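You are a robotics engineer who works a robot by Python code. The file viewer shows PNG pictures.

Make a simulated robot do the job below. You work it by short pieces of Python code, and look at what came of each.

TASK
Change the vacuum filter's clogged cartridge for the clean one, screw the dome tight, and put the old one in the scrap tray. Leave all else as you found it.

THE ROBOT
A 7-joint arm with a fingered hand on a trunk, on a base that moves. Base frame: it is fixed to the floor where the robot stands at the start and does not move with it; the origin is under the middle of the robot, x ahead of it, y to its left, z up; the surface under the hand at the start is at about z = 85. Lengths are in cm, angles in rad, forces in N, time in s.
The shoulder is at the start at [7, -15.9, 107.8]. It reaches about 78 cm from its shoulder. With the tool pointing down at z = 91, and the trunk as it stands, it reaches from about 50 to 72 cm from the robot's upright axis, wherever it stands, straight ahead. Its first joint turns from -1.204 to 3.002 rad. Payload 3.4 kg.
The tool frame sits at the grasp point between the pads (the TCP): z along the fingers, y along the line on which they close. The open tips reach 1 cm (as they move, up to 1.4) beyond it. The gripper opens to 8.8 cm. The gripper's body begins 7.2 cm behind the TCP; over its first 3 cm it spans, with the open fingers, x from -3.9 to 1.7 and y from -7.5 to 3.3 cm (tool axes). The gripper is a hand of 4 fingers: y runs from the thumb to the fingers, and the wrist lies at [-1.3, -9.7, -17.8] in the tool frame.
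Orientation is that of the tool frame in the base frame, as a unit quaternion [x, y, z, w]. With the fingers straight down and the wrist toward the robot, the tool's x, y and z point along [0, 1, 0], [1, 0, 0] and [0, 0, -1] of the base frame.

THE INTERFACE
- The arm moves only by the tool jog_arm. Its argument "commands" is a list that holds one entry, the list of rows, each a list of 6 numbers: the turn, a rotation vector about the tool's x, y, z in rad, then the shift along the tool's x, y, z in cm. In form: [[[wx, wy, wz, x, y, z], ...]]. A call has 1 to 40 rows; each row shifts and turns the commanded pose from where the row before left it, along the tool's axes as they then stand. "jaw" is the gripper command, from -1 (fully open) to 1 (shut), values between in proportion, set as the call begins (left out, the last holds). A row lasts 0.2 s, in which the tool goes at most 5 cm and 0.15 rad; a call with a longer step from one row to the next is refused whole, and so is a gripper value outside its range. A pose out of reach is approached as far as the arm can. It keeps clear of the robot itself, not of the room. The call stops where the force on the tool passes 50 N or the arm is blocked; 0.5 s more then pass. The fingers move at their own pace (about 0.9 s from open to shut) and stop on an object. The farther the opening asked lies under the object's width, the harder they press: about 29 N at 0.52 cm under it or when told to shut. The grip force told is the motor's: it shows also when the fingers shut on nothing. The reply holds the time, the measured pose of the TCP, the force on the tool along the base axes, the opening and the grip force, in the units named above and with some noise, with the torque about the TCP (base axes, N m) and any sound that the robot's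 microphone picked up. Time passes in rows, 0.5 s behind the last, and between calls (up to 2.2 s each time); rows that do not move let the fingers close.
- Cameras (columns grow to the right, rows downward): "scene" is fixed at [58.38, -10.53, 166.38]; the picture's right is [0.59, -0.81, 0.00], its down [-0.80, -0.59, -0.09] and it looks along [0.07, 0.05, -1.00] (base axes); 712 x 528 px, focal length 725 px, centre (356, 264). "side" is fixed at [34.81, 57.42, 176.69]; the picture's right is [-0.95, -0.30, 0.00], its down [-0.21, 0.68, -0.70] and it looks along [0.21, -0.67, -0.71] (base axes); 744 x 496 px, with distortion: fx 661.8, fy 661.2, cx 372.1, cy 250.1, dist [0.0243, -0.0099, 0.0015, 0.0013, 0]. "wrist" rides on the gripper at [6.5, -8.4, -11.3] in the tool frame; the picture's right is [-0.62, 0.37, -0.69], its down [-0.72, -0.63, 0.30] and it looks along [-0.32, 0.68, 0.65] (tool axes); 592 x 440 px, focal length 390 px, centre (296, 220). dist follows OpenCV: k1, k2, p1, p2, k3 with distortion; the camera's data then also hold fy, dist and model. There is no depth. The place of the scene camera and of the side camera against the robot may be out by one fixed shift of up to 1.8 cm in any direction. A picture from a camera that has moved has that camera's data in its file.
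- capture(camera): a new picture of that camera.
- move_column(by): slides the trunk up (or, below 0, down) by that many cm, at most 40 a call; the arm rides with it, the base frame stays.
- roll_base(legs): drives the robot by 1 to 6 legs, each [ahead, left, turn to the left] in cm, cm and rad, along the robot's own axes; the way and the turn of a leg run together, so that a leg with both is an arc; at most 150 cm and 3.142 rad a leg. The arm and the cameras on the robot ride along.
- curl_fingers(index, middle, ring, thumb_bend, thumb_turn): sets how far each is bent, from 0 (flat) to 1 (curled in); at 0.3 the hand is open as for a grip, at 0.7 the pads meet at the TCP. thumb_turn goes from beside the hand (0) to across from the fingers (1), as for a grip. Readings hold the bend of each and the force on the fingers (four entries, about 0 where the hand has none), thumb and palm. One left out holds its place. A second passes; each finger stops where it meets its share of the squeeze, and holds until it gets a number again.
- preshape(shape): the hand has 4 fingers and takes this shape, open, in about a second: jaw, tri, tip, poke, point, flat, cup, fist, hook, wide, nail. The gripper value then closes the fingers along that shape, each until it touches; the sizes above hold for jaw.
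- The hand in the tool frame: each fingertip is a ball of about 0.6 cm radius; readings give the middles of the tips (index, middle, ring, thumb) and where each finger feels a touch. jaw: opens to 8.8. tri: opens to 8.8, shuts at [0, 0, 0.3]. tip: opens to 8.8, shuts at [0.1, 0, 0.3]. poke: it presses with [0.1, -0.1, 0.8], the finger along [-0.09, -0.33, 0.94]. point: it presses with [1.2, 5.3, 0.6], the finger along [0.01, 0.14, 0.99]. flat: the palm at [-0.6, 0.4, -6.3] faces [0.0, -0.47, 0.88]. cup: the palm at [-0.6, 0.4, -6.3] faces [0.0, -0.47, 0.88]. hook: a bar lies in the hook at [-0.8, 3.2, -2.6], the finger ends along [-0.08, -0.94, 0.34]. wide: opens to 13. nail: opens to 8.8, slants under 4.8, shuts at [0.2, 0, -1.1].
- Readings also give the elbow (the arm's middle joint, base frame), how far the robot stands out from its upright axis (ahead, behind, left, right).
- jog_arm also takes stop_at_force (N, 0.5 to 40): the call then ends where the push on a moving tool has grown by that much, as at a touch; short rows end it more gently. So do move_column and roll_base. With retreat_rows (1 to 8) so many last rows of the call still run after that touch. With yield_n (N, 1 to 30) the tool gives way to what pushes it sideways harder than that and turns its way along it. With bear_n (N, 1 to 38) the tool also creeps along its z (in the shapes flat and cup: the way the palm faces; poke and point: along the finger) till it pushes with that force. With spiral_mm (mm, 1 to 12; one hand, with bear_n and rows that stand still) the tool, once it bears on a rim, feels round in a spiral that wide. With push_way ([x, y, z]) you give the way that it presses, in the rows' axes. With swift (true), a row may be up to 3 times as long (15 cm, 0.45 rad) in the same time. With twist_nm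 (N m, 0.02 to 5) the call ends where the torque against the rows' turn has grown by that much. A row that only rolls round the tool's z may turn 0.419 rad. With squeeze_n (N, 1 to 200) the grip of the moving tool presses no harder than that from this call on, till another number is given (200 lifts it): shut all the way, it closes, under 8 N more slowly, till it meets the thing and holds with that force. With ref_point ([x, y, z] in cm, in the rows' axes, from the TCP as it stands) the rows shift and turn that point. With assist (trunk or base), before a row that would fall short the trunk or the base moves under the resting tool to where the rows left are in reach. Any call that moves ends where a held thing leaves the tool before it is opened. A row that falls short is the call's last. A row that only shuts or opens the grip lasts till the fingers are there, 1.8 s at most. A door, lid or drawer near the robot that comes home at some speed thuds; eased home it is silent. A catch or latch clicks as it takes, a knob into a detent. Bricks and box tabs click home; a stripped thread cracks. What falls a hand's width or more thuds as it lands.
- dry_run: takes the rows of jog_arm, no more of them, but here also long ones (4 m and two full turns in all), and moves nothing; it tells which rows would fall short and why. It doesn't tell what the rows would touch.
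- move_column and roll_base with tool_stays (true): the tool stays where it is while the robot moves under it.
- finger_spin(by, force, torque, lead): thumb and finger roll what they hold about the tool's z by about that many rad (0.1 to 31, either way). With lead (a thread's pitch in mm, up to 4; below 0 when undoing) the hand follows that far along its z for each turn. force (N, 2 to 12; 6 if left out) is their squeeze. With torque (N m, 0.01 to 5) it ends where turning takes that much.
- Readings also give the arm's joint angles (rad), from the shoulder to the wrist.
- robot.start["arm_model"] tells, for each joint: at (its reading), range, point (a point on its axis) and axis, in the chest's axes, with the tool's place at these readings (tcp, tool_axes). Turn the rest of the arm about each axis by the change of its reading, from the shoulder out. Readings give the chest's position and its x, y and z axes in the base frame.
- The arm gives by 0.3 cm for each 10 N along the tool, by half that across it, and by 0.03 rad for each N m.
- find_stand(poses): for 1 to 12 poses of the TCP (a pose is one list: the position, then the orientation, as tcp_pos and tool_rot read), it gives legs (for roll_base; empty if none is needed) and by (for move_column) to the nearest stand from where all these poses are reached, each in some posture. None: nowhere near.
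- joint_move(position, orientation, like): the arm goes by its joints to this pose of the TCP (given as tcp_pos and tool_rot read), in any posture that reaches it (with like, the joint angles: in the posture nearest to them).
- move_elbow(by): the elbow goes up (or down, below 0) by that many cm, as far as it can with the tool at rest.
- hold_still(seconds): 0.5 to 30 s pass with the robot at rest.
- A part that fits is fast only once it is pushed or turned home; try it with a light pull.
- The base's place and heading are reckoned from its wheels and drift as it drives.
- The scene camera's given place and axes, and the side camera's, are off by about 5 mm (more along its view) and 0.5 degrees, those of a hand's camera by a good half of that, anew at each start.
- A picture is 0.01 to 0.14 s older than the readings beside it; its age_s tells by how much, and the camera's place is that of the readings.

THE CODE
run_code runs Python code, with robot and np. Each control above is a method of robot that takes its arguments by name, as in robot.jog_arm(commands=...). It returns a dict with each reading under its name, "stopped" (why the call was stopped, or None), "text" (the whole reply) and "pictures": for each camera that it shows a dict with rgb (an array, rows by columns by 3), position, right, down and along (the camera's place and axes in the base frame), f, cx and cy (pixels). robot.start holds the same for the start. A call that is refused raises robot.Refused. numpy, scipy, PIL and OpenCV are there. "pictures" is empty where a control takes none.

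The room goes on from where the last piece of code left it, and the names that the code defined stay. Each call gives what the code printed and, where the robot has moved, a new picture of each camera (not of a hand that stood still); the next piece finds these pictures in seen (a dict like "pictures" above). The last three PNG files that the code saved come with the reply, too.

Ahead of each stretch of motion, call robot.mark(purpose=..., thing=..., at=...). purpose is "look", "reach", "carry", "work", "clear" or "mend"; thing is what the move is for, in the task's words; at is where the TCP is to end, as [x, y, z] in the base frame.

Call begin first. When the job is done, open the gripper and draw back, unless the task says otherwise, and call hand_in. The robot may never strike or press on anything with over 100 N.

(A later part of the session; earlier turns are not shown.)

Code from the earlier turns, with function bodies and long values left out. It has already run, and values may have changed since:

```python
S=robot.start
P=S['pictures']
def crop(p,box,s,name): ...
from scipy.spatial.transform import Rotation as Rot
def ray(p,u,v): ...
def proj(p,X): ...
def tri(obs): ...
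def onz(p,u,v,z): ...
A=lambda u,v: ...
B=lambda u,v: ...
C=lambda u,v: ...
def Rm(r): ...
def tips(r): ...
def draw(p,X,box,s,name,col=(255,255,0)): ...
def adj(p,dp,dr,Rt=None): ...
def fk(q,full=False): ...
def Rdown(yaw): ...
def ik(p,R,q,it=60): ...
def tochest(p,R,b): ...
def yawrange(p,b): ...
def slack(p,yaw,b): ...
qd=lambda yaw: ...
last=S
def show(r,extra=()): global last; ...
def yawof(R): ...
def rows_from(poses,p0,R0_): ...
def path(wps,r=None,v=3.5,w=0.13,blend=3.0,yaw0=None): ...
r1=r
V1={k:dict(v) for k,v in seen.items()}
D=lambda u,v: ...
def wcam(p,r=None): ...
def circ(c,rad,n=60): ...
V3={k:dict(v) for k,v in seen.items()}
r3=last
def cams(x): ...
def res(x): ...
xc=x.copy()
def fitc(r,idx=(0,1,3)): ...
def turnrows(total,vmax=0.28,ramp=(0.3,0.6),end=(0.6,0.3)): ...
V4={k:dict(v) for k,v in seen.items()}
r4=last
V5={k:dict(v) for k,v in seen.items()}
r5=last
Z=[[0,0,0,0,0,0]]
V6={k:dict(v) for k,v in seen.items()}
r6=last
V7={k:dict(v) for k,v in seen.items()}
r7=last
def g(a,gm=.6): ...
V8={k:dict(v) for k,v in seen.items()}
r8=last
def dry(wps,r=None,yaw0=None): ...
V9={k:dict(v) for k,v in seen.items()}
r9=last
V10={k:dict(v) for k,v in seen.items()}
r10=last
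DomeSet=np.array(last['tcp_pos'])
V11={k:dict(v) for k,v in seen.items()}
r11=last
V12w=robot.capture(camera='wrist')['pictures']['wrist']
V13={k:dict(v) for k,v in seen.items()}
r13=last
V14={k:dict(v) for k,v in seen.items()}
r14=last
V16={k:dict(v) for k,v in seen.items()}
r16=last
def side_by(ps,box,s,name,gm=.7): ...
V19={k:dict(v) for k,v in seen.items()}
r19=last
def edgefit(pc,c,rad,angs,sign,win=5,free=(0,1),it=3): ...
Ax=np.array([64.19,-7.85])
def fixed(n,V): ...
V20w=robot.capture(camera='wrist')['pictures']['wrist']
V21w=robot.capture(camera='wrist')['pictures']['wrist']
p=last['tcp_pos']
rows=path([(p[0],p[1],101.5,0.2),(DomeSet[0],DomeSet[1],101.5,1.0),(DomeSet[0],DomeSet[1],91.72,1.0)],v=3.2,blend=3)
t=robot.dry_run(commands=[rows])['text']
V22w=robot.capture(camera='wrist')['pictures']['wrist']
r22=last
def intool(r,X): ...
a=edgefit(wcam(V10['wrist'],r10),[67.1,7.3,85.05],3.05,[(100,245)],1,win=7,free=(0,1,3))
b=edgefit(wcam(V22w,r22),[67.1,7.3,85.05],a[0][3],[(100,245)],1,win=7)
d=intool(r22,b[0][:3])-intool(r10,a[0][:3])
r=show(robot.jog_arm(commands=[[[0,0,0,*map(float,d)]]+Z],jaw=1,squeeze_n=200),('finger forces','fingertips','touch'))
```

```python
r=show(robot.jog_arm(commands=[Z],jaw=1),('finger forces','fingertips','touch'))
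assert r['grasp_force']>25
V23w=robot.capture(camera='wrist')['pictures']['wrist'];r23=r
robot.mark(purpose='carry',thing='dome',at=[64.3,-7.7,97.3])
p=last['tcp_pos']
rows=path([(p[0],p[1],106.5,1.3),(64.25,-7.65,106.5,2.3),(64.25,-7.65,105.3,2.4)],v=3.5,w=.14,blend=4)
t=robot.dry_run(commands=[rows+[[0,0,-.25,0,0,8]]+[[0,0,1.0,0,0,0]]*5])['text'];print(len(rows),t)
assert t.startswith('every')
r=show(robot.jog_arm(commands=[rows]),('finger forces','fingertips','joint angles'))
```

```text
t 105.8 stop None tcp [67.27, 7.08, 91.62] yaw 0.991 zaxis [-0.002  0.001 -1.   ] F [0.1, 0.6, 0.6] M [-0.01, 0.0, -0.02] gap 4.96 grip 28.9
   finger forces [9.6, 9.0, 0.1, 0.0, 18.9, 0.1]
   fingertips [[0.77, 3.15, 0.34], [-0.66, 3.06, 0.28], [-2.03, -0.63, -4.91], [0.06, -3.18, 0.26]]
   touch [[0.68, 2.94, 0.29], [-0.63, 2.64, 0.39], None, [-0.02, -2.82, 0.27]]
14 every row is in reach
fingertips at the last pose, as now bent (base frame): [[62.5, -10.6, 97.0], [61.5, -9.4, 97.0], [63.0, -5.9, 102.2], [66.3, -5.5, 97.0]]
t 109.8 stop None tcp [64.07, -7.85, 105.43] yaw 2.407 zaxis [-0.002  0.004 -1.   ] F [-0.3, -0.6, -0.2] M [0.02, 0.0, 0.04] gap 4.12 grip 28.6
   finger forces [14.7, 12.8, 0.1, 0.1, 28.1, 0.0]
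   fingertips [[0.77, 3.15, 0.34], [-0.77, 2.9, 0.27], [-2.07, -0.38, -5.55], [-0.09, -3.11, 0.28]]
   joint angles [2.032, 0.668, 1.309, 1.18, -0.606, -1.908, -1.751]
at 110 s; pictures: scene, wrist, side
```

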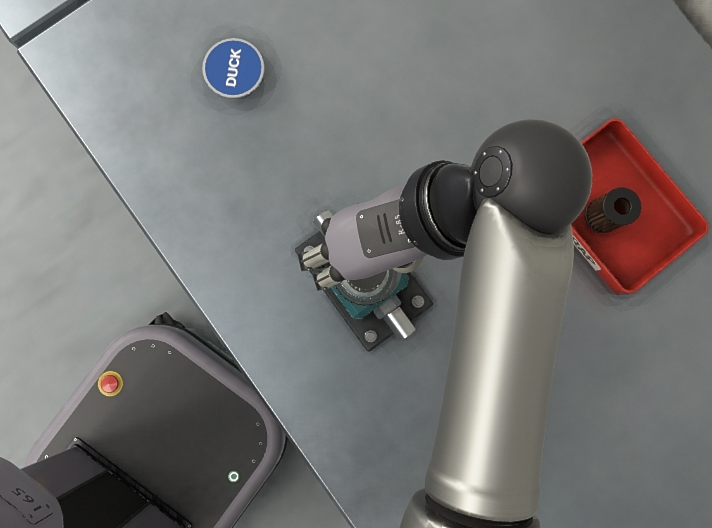

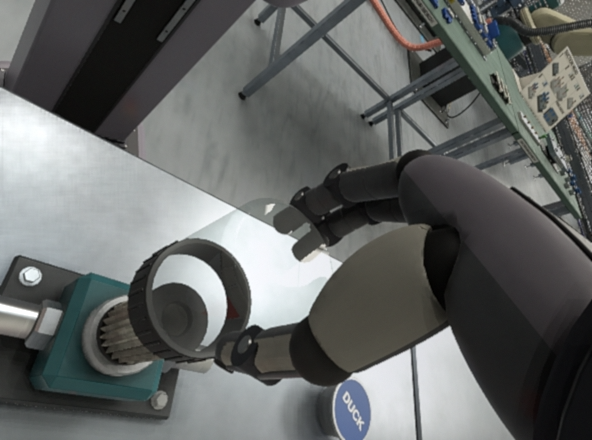

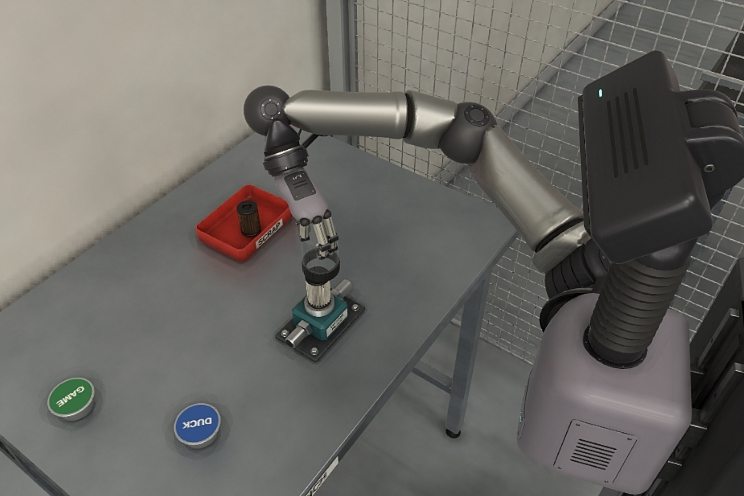

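```python
V24={k:dict(v) for k,v in seen.items()};r24=last
pc=wcam(V24['wrist'],r24);zb=r24['tcp_pos'][2]-6.58
ring=edgefit(pc,[64.0,-7.9,zb],2.943,[(205,260)],1,win=7);print('ring',ring)
ring2=edgefit(pc,[64.0,-7.9,zb],2.943,[(100,260)],1,win=5);print('ring2',ring2,intool(r24,ring2[0][:3]))
top=edgefit(pc,[*Ax,97.4],1.95,[(270,400)],1,win=6);print('cart top',top)
neck=edgefit(pc,[*Ax,89.9],2.5,[(110,225)],-1,win=6);print('neck',neck)
draw(pc,np.r_[circ(ring2[0][:3],2.943),circ(top[0][:3],1.95),circ(neck[0][:3],2.5)],(50,200,300,400),4.4,'a.png')
draw(fixed('sd',V24),np.r_[circ([*Ax,zb],2.943,30),circ([*Ax,zb+2.1],2.943,30),circ([*Ax,91.19],2.5,30)],(290,235,350,325),11,'b.png')
for nm,V,rr in(('V8',V8,r8),('V9',V9,r9)):
    q=wcam(V['wrist'],rr);e=edgefit(q,[*Ax,rr['tcp_pos'][2]-6.6],2.943,[(110,250)],1,win=5);print(nm,e,intool(rr,e[0][:3]))
```

```text
ring (array([63.554, -7.784, 98.85 ,  2.943]), 0.022775101803230502)
ring2 (array([63.687, -7.932, 98.85 ,  2.943]), 0.01501836715713867) [0.328 0.205 6.58 ]
cart top (array([64.374, -7.681, 97.4  ,  1.95 ]), 0.004307230480200874)
neck (array([64.472, -7.532, 89.9  ,  2.5  ]), 0.011159938169480466)
V8 (array([64.527, -7.773, 90.74 ,  2.943]), 0.03560517699949162) [ 0.14  -0.338  6.598]
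V9 (array([64.084, -7.682, 99.9  ,  2.943]), 0.04476942475909507) [0.131 0.034 6.601]
at 110 s; pictures: a.png, b.png
```

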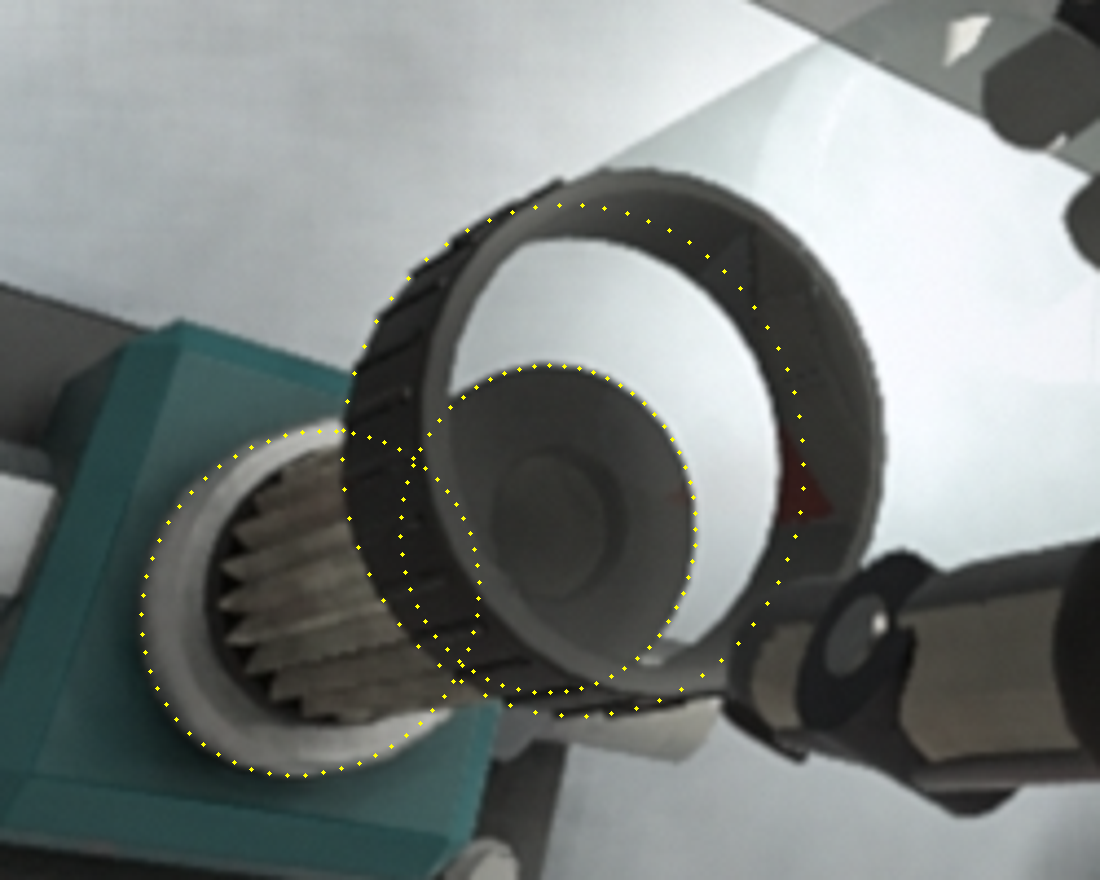

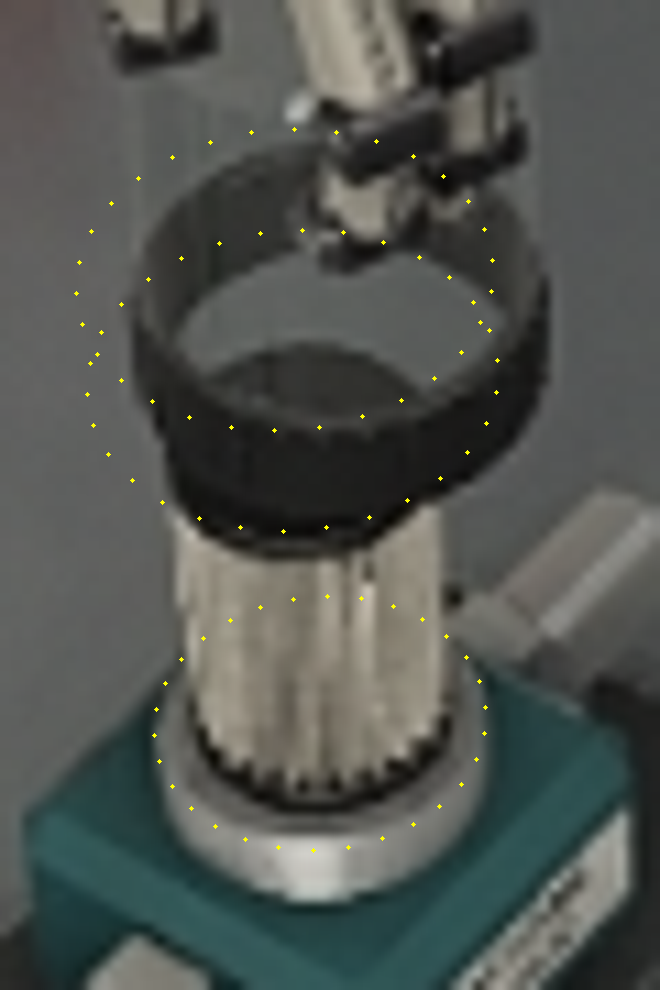

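```python
p=np.array(last['tcp_pos']);tx,ty=p[0]+.68,p[1]+.24
rows=path([(tx,ty,105.0,2.42),(tx,ty,98.5,2.65)],v=0.7,blend=.4)
t=robot.dry_run(commands=[rows])['text'];print(len(rows),t)
assert t.startswith('every')
r=show(robot.jog_arm(commands=[rows],stop_at_force=4),('finger forces','fingertips','joint angles'))
V25={'wrist':robot.capture(camera='wrist')['pictures']['wrist'],'side':robot.capture(camera='side')['pictures']['side']};r25=r
pc=wcam(V25['wrist'],r25);zb=r25['tcp_pos'][2]-6.58
draw(pc,np.r_[circ(np.array(r25['tcp_pos'])+Rm(r25)@[.328,.205,6.58],2.943)],(50,200,340,420),4,'a.png')
draw(fixed('sd',V25),np.r_[circ([*Ax,zb],2.943,30),circ([*Ax,zb+2.1],2.943,30),circ([*Ax,91.19],2.5,30)],(290,255,350,325),13,'b.png')
```

```text
13 every row is in reach
fingertips at the last pose, as now bent (base frame): [[61.6, -6.7, 98.1], [62.6, -5.5, 98.1], [66.2, -5.9, 103.9], [67.6, -8.9, 98.1]]
t 113.5 stop None tcp [64.75, -7.63, 98.37] yaw 2.649 zaxis [ 0.002  0.001 -1.   ] F [-0.4, -0.7, -1.0] M [0.02, -0.01, -0.02] gap 4.07 grip 28.6
   finger forces [15.1, 13.3, 0.1, 0.1, 28.6, 0.0]
   fingertips [[0.77, 3.15, 0.34], [-0.77, 2.9, 0.27], [-2.07, -0.38, -5.55], [0.0, -3.04, 0.27]]
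   joint angles [1.918, 0.62, 1.264, 1.19, -0.703, -1.901, -2.019]
at 114 s; pictures: scene, wrist, side, a.png, b.png
```

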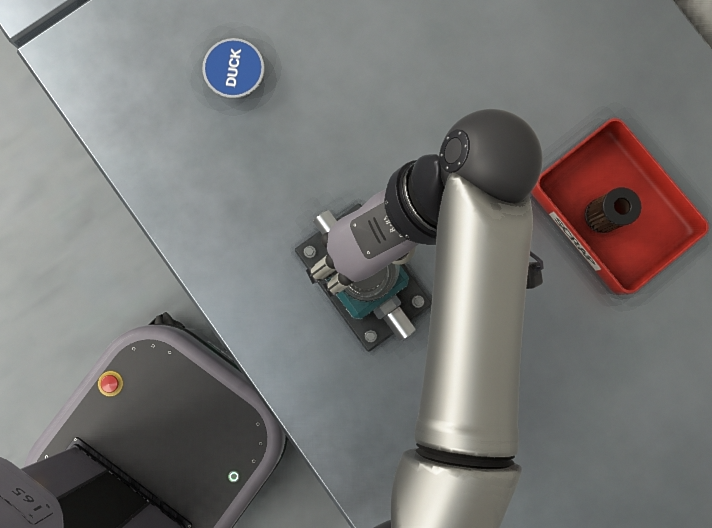

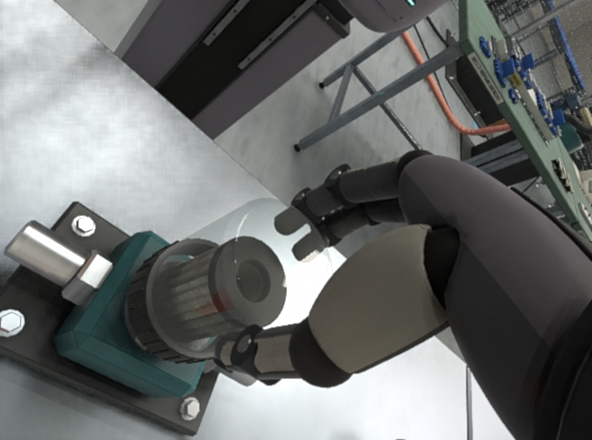

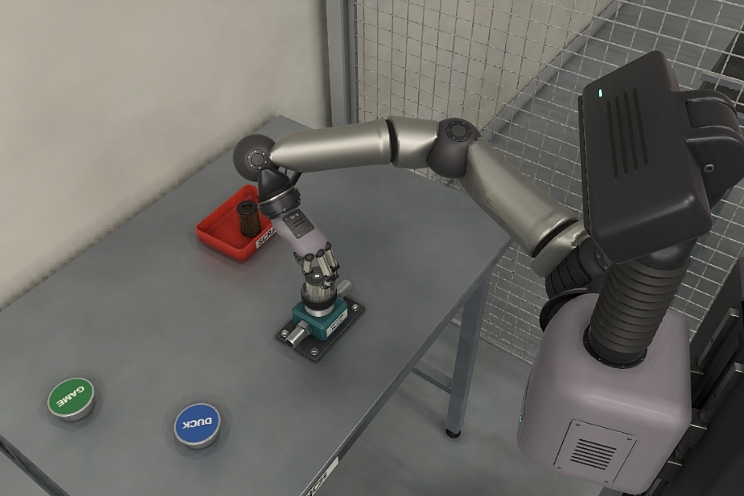

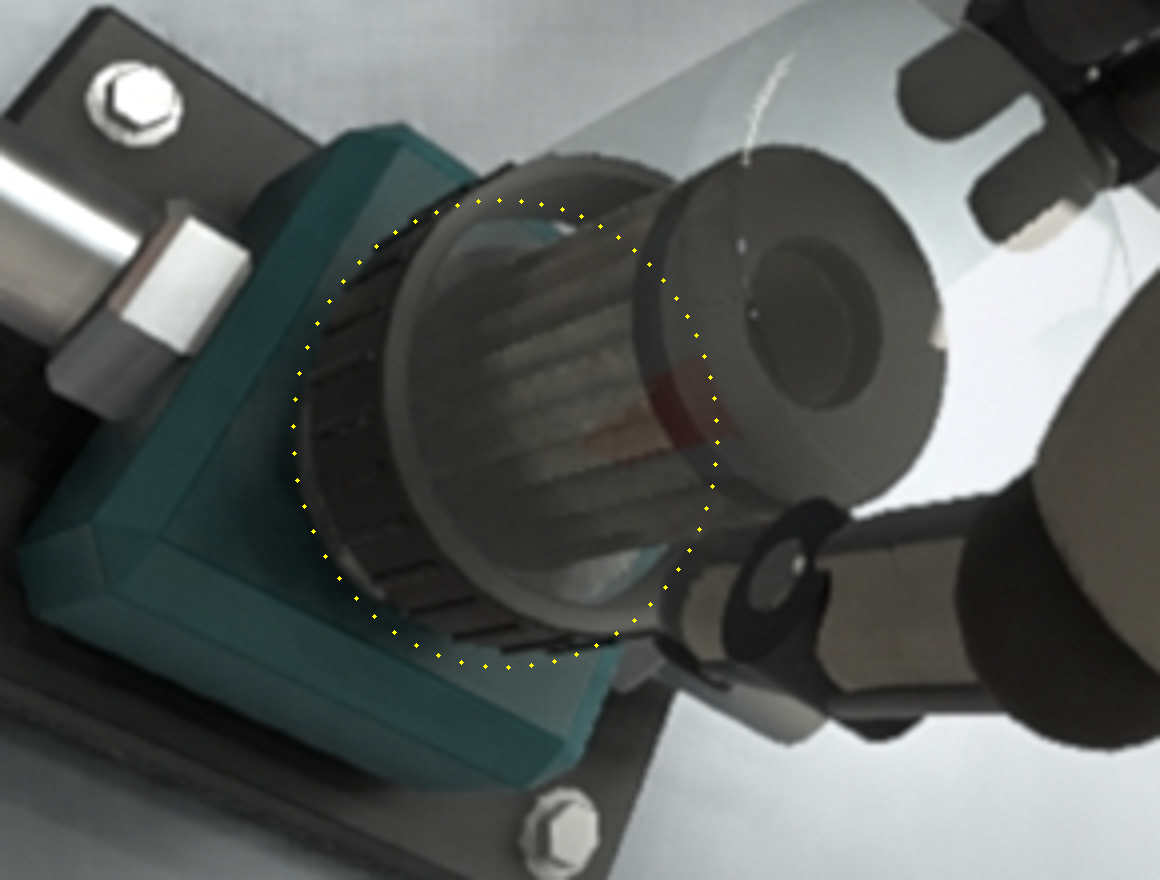

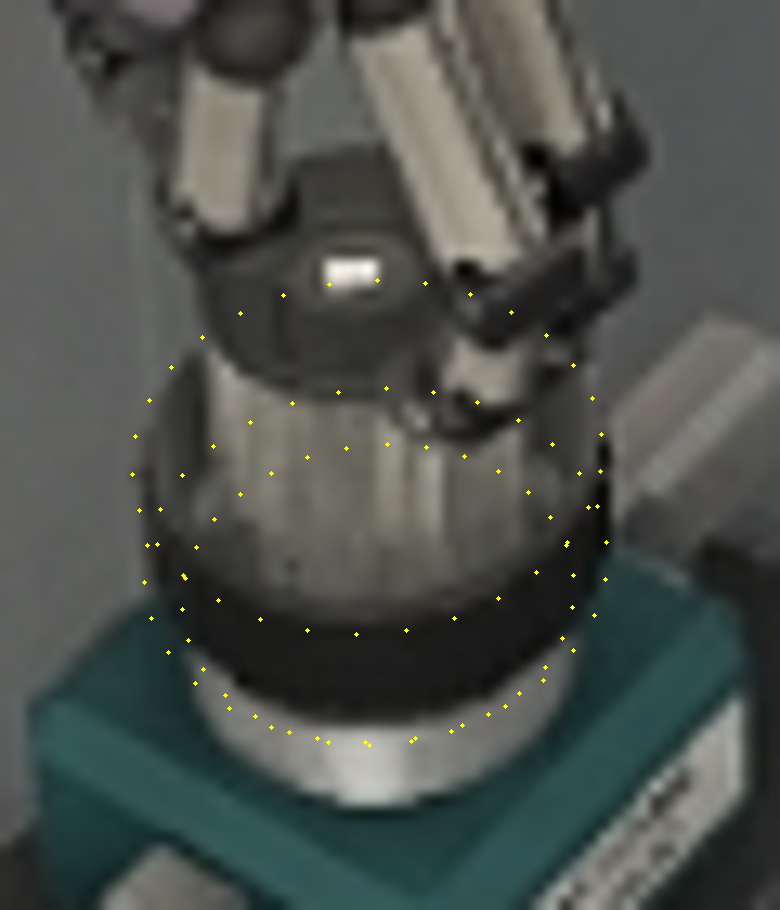

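```python
lst=[(P['wrist'],S),(V1['wrist'],r1),(V3['wrist'],r3),(V4['wrist'],r4),(V5['wrist'],r5),(V6['wrist'],r6),(V7['wrist'],r7),(V8['wrist'],r8),(V9['wrist'],r9),(V10['wrist'],r10),(V11['wrist'],r11),(V13['wrist'],r13),(V14['wrist'],r14),(V16['wrist'],r16),(V19['wrist'],r19),(V24['wrist'],r24)]
cp=np.array([intool(r,p['position']) for p,r in lst]);print(cp.mean(0),cp.std(0))
cR=Rot.from_matrix([Rm(r).T@np.c_[p['right'],p['down'],p['along']] for p,r in lst]).mean().as_matrix()
def tcam(p):
    q=dict(p);q.update(position=cp.mean(0),right=cR[:,0],down=cR[:,1],along=cR[:,2]);return adj(q,xc[12:15],xc[15:18])
def rel(pw,ztop,zring=6.58,show_=None):
    q=tcam(pw)
    ring=edgefit(q,[.25,.1,zring],2.943,[(205,255)],1,win=6)
    top=edgefit(q,[.1,0,ztop],1.95,[(280,390)],1,win=7)
    if show_: draw(q,np.r_[circ(ring[0][:3],2.943),circ(top[0][:3],1.95)],(90,200,340,400),4,show_)
    return ring,top
print('now',rel(V25['wrist'],r25['tcp_pos'][2]-97.4,show_='a.png'))
print('on thread',rel(V8['wrist'],r8['tcp_pos'][2]-97.4,show_='b.png'))
print('above',rel(V24['wrist'],r24['tcp_pos'][2]-97.4))
side_by([V8['side'],V25['side']],(295,265,345,320),14,'c.png')
```

```text
[  6.509  -8.405 -11.25 ] [0.091 0.122 0.06 ]
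now ((array([0.279, 0.371, 6.58 , 2.943]), 0.020813076562760102), (array([0.285, 0.132, 0.97 , 1.95 ]), 0.005405266418642807))
on thread ((array([0.01 , 0.003, 6.58 , 2.943]), 0.019389819512341644), (array([ 0.044, -0.244, -0.06 ,  1.95 ]), 0.005662548960956193))
above ((array([0.273, 0.366, 6.58 , 2.943]), 0.019838897637172614), (array([-0.348, -0.172,  8.03 ,  1.95 ]), 0.005310136921194419))
at 114 s; pictures: a.png, b.png, c.png
```

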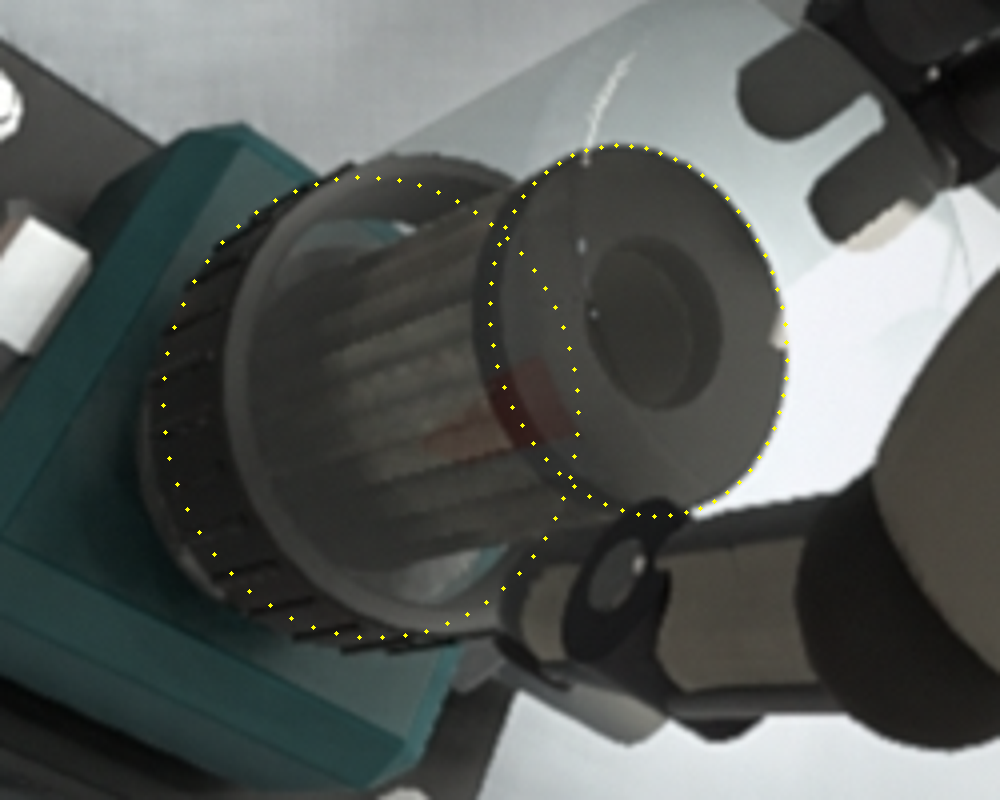

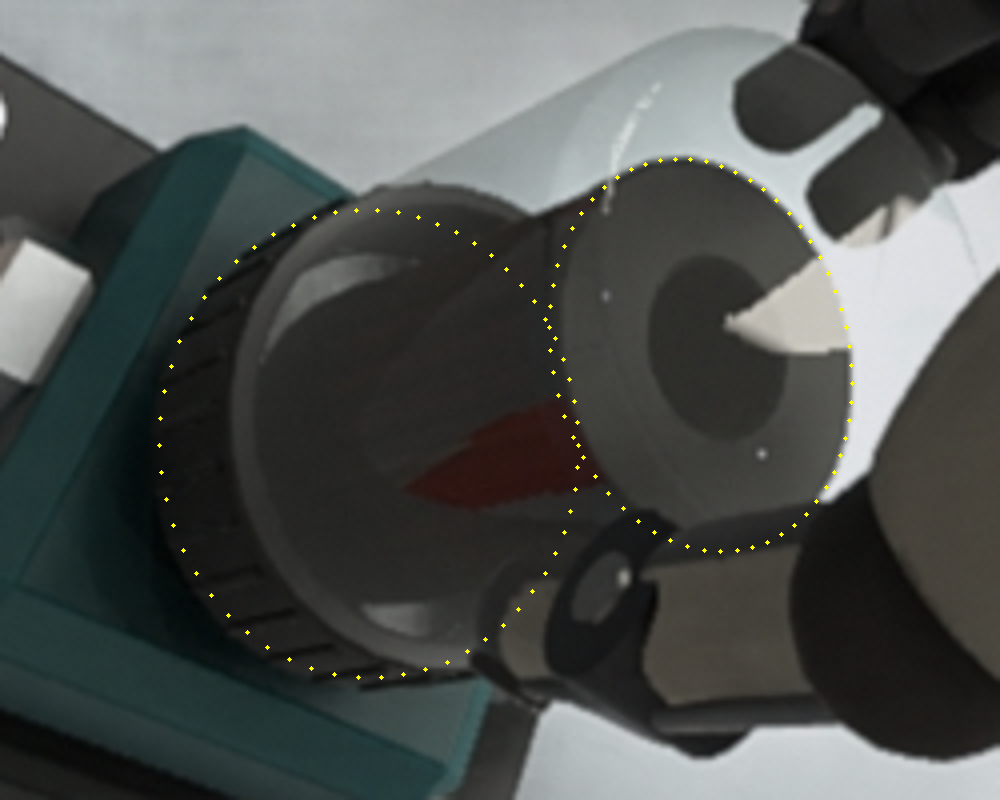

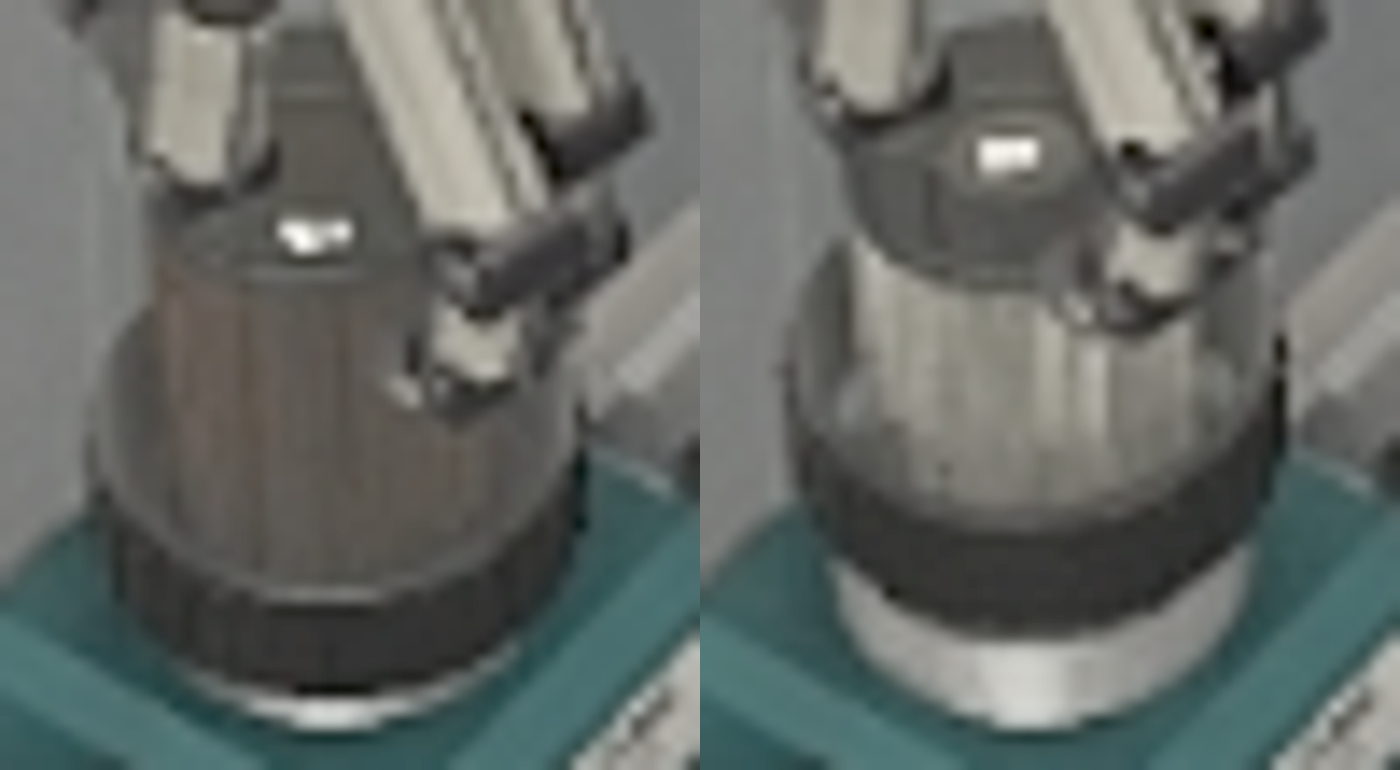

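```python
r=show(robot.jog_arm(commands=[[[0,0,0,0,0,.2]]*9],stop_at_force=4),('finger forces','fingertips'))
V26={'wrist':robot.capture(camera='wrist')['pictures']['wrist'],'side':robot.capture(camera='side')['pictures']['side']};r26=r
print(r['text'])
side_by([V8['side'],V26['side']],(295,265,345,320),14,'c.png')
side_by([V8['wrist'],V26['wrist']],(90,190,340,400),3.2,'a.png')
```

```text
t 115.5 stop stopped in row 7: the force on the tool changed by as much as was asked; the commanded pose now lies on the row's line, as far along as the tool got tcp [64.78, -7.36, 97.15] yaw 2.649 zaxis [ 0.003 -0.001 -1.   ] F [-0.5, 2.6, 1.0] M [0.06, 0.01, -0.06] gap 4.06 grip 28.7
   finger forces [15.6, 14.7, 0.0, 0.0, 27.9, 0.1]
   fingertips [[0.68, 3.17, 0.36], [-0.77, 2.9, 0.27], [-2.07, -0.38, -5.55], [-0.18, -3.13, 0.28]]
t: 115.5
tcp_pos: [64.78, -7.36, 97.15]
tool_rot: [-0.513, 0.858, -0.001, 0.001]
ft_force: [-0.5, 2.6, 1.0]
ft_torque: [0.06, 0.01, -0.06]
finger_gap: 4.06
grasp_force: 28.7
shape: tri
bend: [0.46, 0.49, 1.0, 0.59, 1.0]
finger forces: [15.6, 14.7, 0.0, 0.0, 27.9, 0.1]
fingertips: [[0.68, 3.17, 0.36], [-0.77, 2.9, 0.27], [-2.07, -0.38, -5.55], [-0.18, -3.13, 0.28]]
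touch: [[0.66, 2.87, 0.28], [-0.72, 2.63, 0.32], -, [-0.12, -2.66, 0.33]]
joint angles: [1.901, 0.621, 1.253, 1.204, -0.71, -1.873, -2.026]
elbow: [46.99, -23.42, 114.62]
joints allow a turn about the tool's z of: [5.934, -1.047]
trunk travel left (down, up): [-69.9, 14.1]
robot x, y, heading: [16.76, 6.4, -0.002]
stands out: [62.9, 25.0, 25.3, 37.2]
chest position: [17.05, 6.55, 107.56]
chest axes: [[1.0, 0.0007, -0.0008], [-0.0007, 1.0, 0.0004], [0.0008, -0.0004, 1.0]]
stopped in row 7: the force on the tool changed by as much as was asked; the commanded pose now lies on the row's line, as far along as the tool got
at 116 s; pictures: scene, wrist, side, c.png, a.png
```

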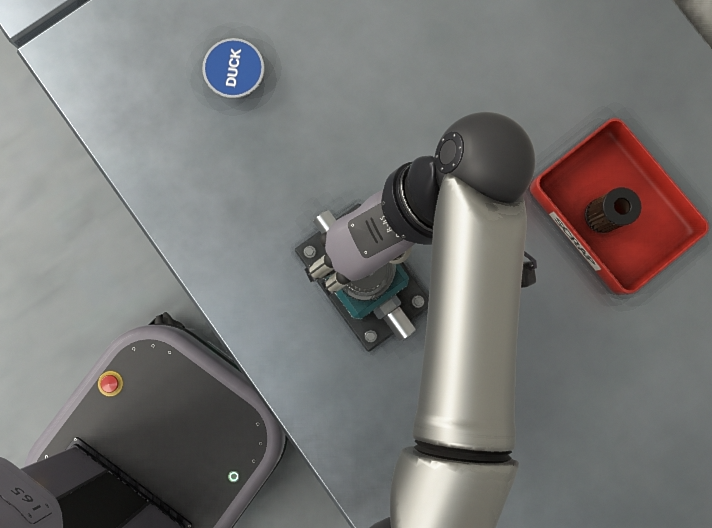

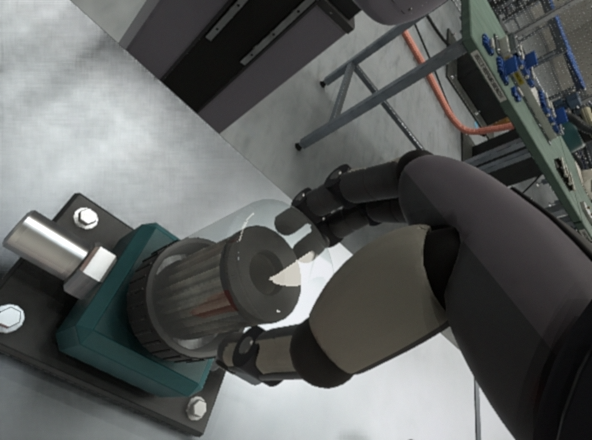

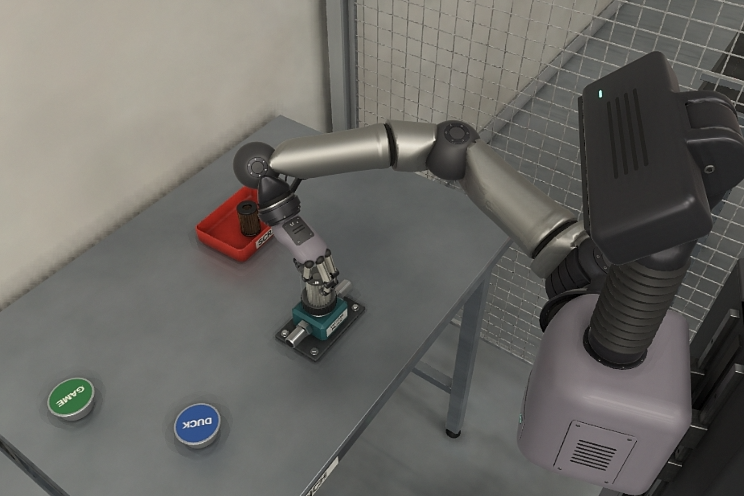

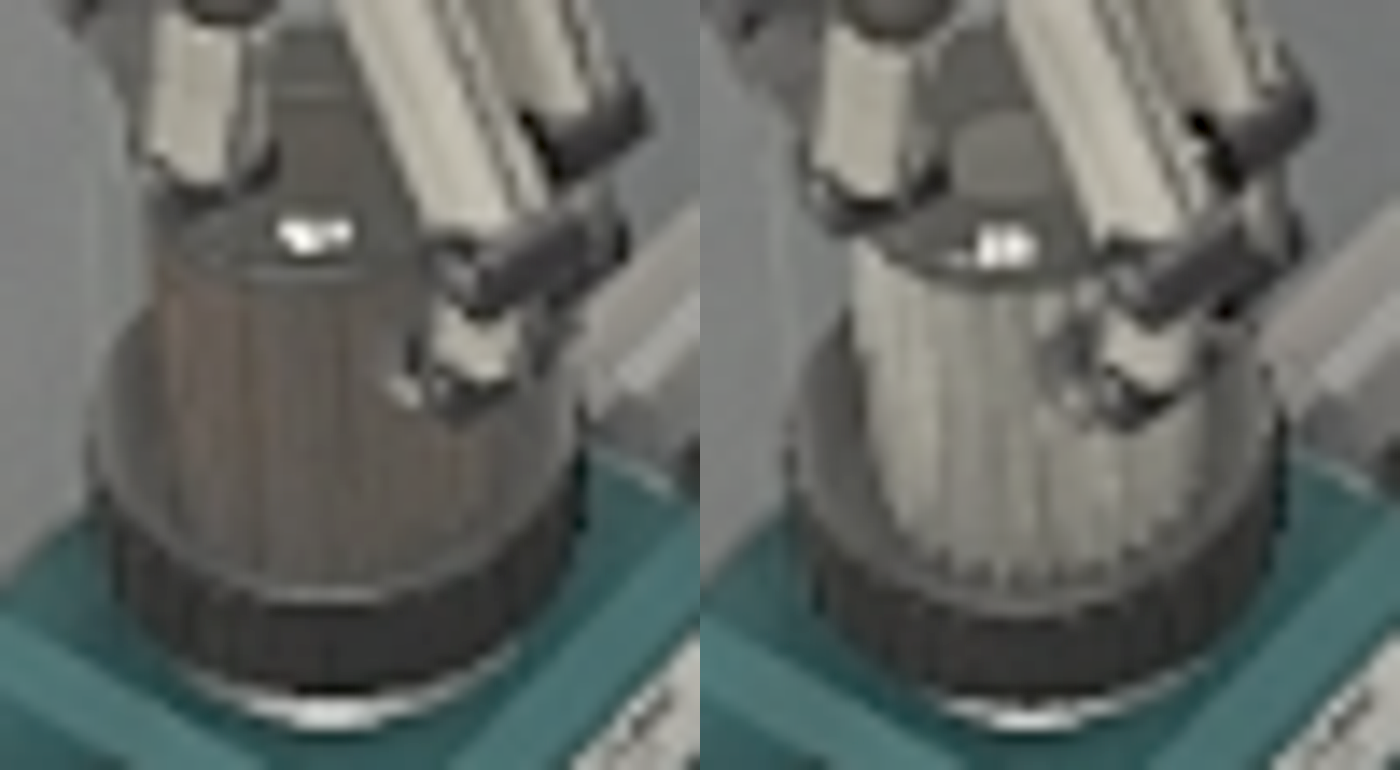

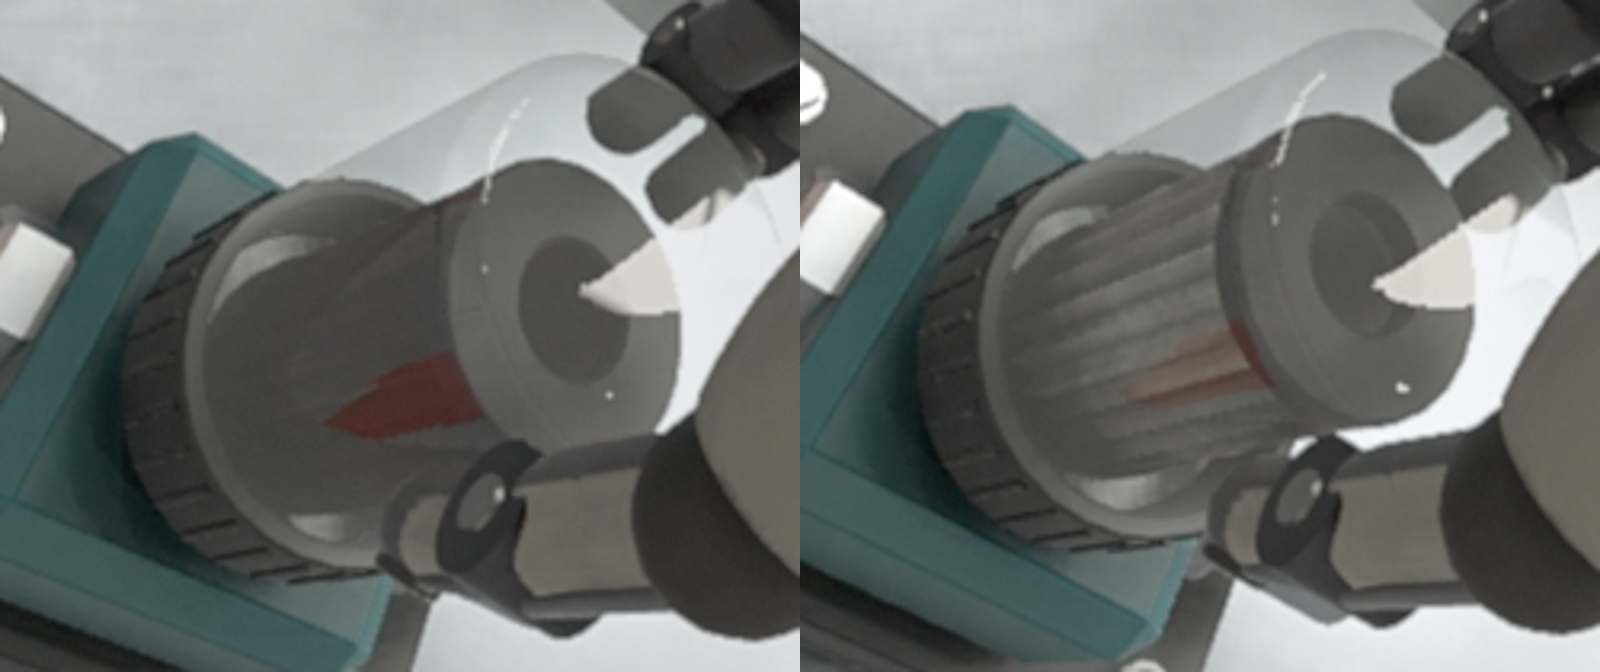

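```python
print(rel(V26['wrist'],r26['tcp_pos'][2]-97.4))
robot.mark(purpose='work',thing='dome',at=[64.3,-7.7,96.4])
REF2=[0.28,0.08,0]
rows=turnrows(2.5,0.22,ramp=(.3,.6),end=(.5,))
print(robot.dry_run(commands=[rows+turnrows(2.5)])['text'])
r=show(robot.jog_arm(commands=[rows],ref_point=REF2,bear_n=4,twist_nm=0.4),('finger forces','fingertips','joint angles'))
print(r['text'])
```

```text
((array([0.344, 0.338, 6.58 , 2.943]), 0.013699579290866515), (array([ 0.538,  0.003, -0.25 ,  1.95 ]), 0.008087475623061335))
every row is in reach
fingertips at the last pose, as now bent (base frame): [[63.1, -10.3, 97.1], [62.2, -9.0, 97.0], [63.6, -5.8, 102.8], [66.9, -5.3, 97.1]]
t 118.7 stop None tcp [64.4, -8.21, 97.11] yaw 0.153 zaxis [ 0.006 -0.002 -1.   ] F [0.1, -6.5, 2.3] M [-0.03, -0.03, 0.04] gap 4.06 grip 28.8
   finger forces [15.0, 15.3, 0.1, 0.0, 28.9, 0.0]
   fingertips [[0.68, 3.18, 0.3], [-0.66, 2.91, 0.44], [-2.07, -0.38, -5.55], [-0.17, -3.1, 0.28]]
   joint angles [2.635, 0.92, 0.602, 2.164, -1.67, -0.836, 1.016]
t: 118.7
tcp_pos: [64.4, -8.21, 97.11]
tool_rot: [0.651, 0.759, 0.001, 0.003]
ft_force: [0.1, -6.5, 2.3]
ft_torque: [-0.03, -0.03, 0.04]
finger_gap: 4.06
grasp_force: 28.8
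shape: tri
bend: [0.47, 0.49, 1.0, 0.6, 1.0]
finger forces: [15.0, 15.3, 0.1, 0.0, 28.9, 0.0]
fingertips: [[0.68, 3.18, 0.3], [-0.66, 2.91, 0.44], [-2.07, -0.38, -5.55], [-0.17, -3.1, 0.28]]
touch: [[0.72, 2.92, 0.32], [-0.65, 2.63, 0.43], -, [-0.26, -2.82, 0.12]]
joint angles: [2.635, 0.92, 0.602, 2.164, -1.67, -0.836, 1.016]
elbow: [34.76, -30.35, 122.46]
joints allow a turn about the tool's z of: [3.316, -3.491]
trunk travel left (down, up): [-69.9, 14.1]
robot x, y, heading: [16.76, 6.39, -0.002]
stands out: [53.3, 25.0, 25.3, 45.1]
chest position: [16.87, 6.19, 107.61]
chest axes: [[1.0, 0.0003, -0.0001], [-0.0003, 1.0, 0.0027], [0.0001, -0.0027, 1.0]]
at 119 s; pictures: scene, wrist, side
```

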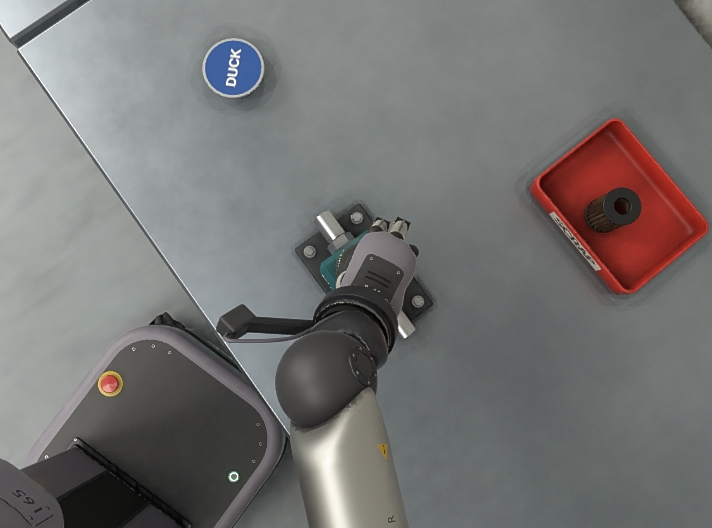

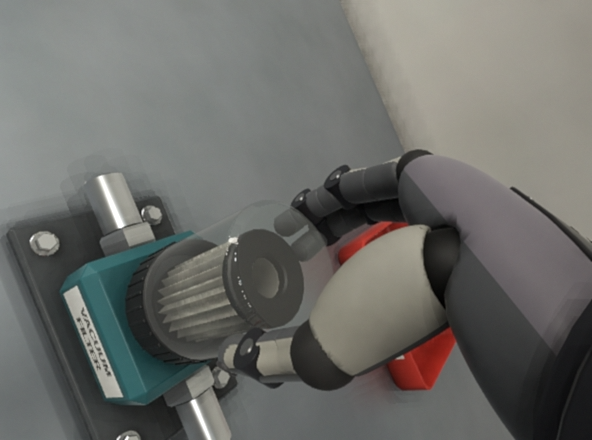

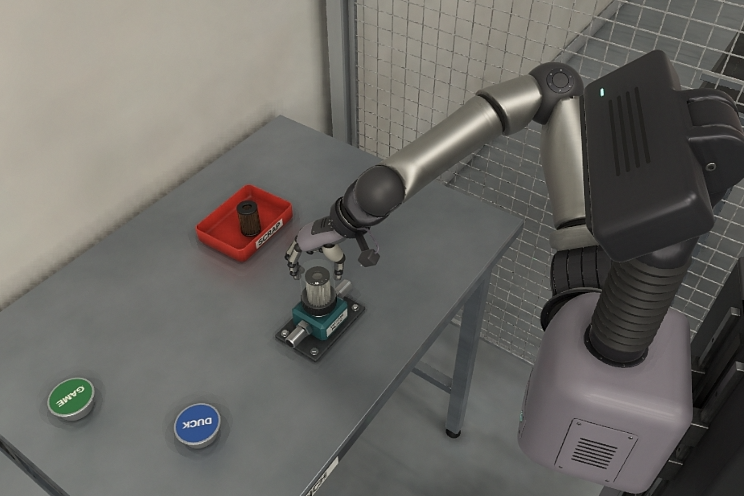

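```python
def addshift(rows,dw,r,n=3):
    """spread a base-frame shift over the first n rows of a roll"""
    R=Rm(r)
    for i,row in enumerate(rows):
        if i<n:
            s=R.T@np.array(dw)/n
            for j in range(3): row[3+j]+=float(s[j])
        R=R@Rot.from_rotvec(row[:3]).as_matrix()
    return rows
REF2=[0.48,0.02,0]
rows=addshift(turnrows(2.5,0.3,ramp=(.5,),end=(.5,)),[-.02,-.31,0],last)
r=show(robot.jog_arm(commands=[rows],ref_point=REF2,bear_n=4,twist_nm=0.4),('finger forces','fingertips','joint angles'))
V27={'wrist':robot.capture(camera='wrist')['pictures']['wrist'],'side':robot.capture(camera='side')['pictures']['side']};r27=r
side_by([V26['side'],V27['side'],P['side']],(295,265,345,320),10,'c.png')
print(rel(V27['wrist'],r27['tcp_pos'][2]-97.4,show_='a.png'))
```

```text
t 121.3 stop None tcp [63.87, -7.37, 97.17] yaw -2.344 zaxis [-0.002 -0.004 -1.   ] F [-1.2, 3.4, 4.0] M [-0.02, 0.06, 0.01] gap 4.02 grip 29.0
   finger forces [14.9, 14.8, 0.0, 0.0, 29.4, 0.1]
   fingertips [[0.68, 3.18, 0.3], [-0.62, 2.87, 0.33], [-2.07, -0.38, -5.55], [0.0, -3.04, 0.27]]
   joint angles [2.354, 0.138, 0.501, 1.396, -0.667, -1.737, 2.892]
((array([0.413, 0.451, 6.58 , 2.943]), 0.03136989361368636), (array([ 0.493,  0.191, -0.23 ,  1.95 ]), 0.011223792103205232))
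at 121 s; pictures: scene, wrist, side, c.png, a.png
```

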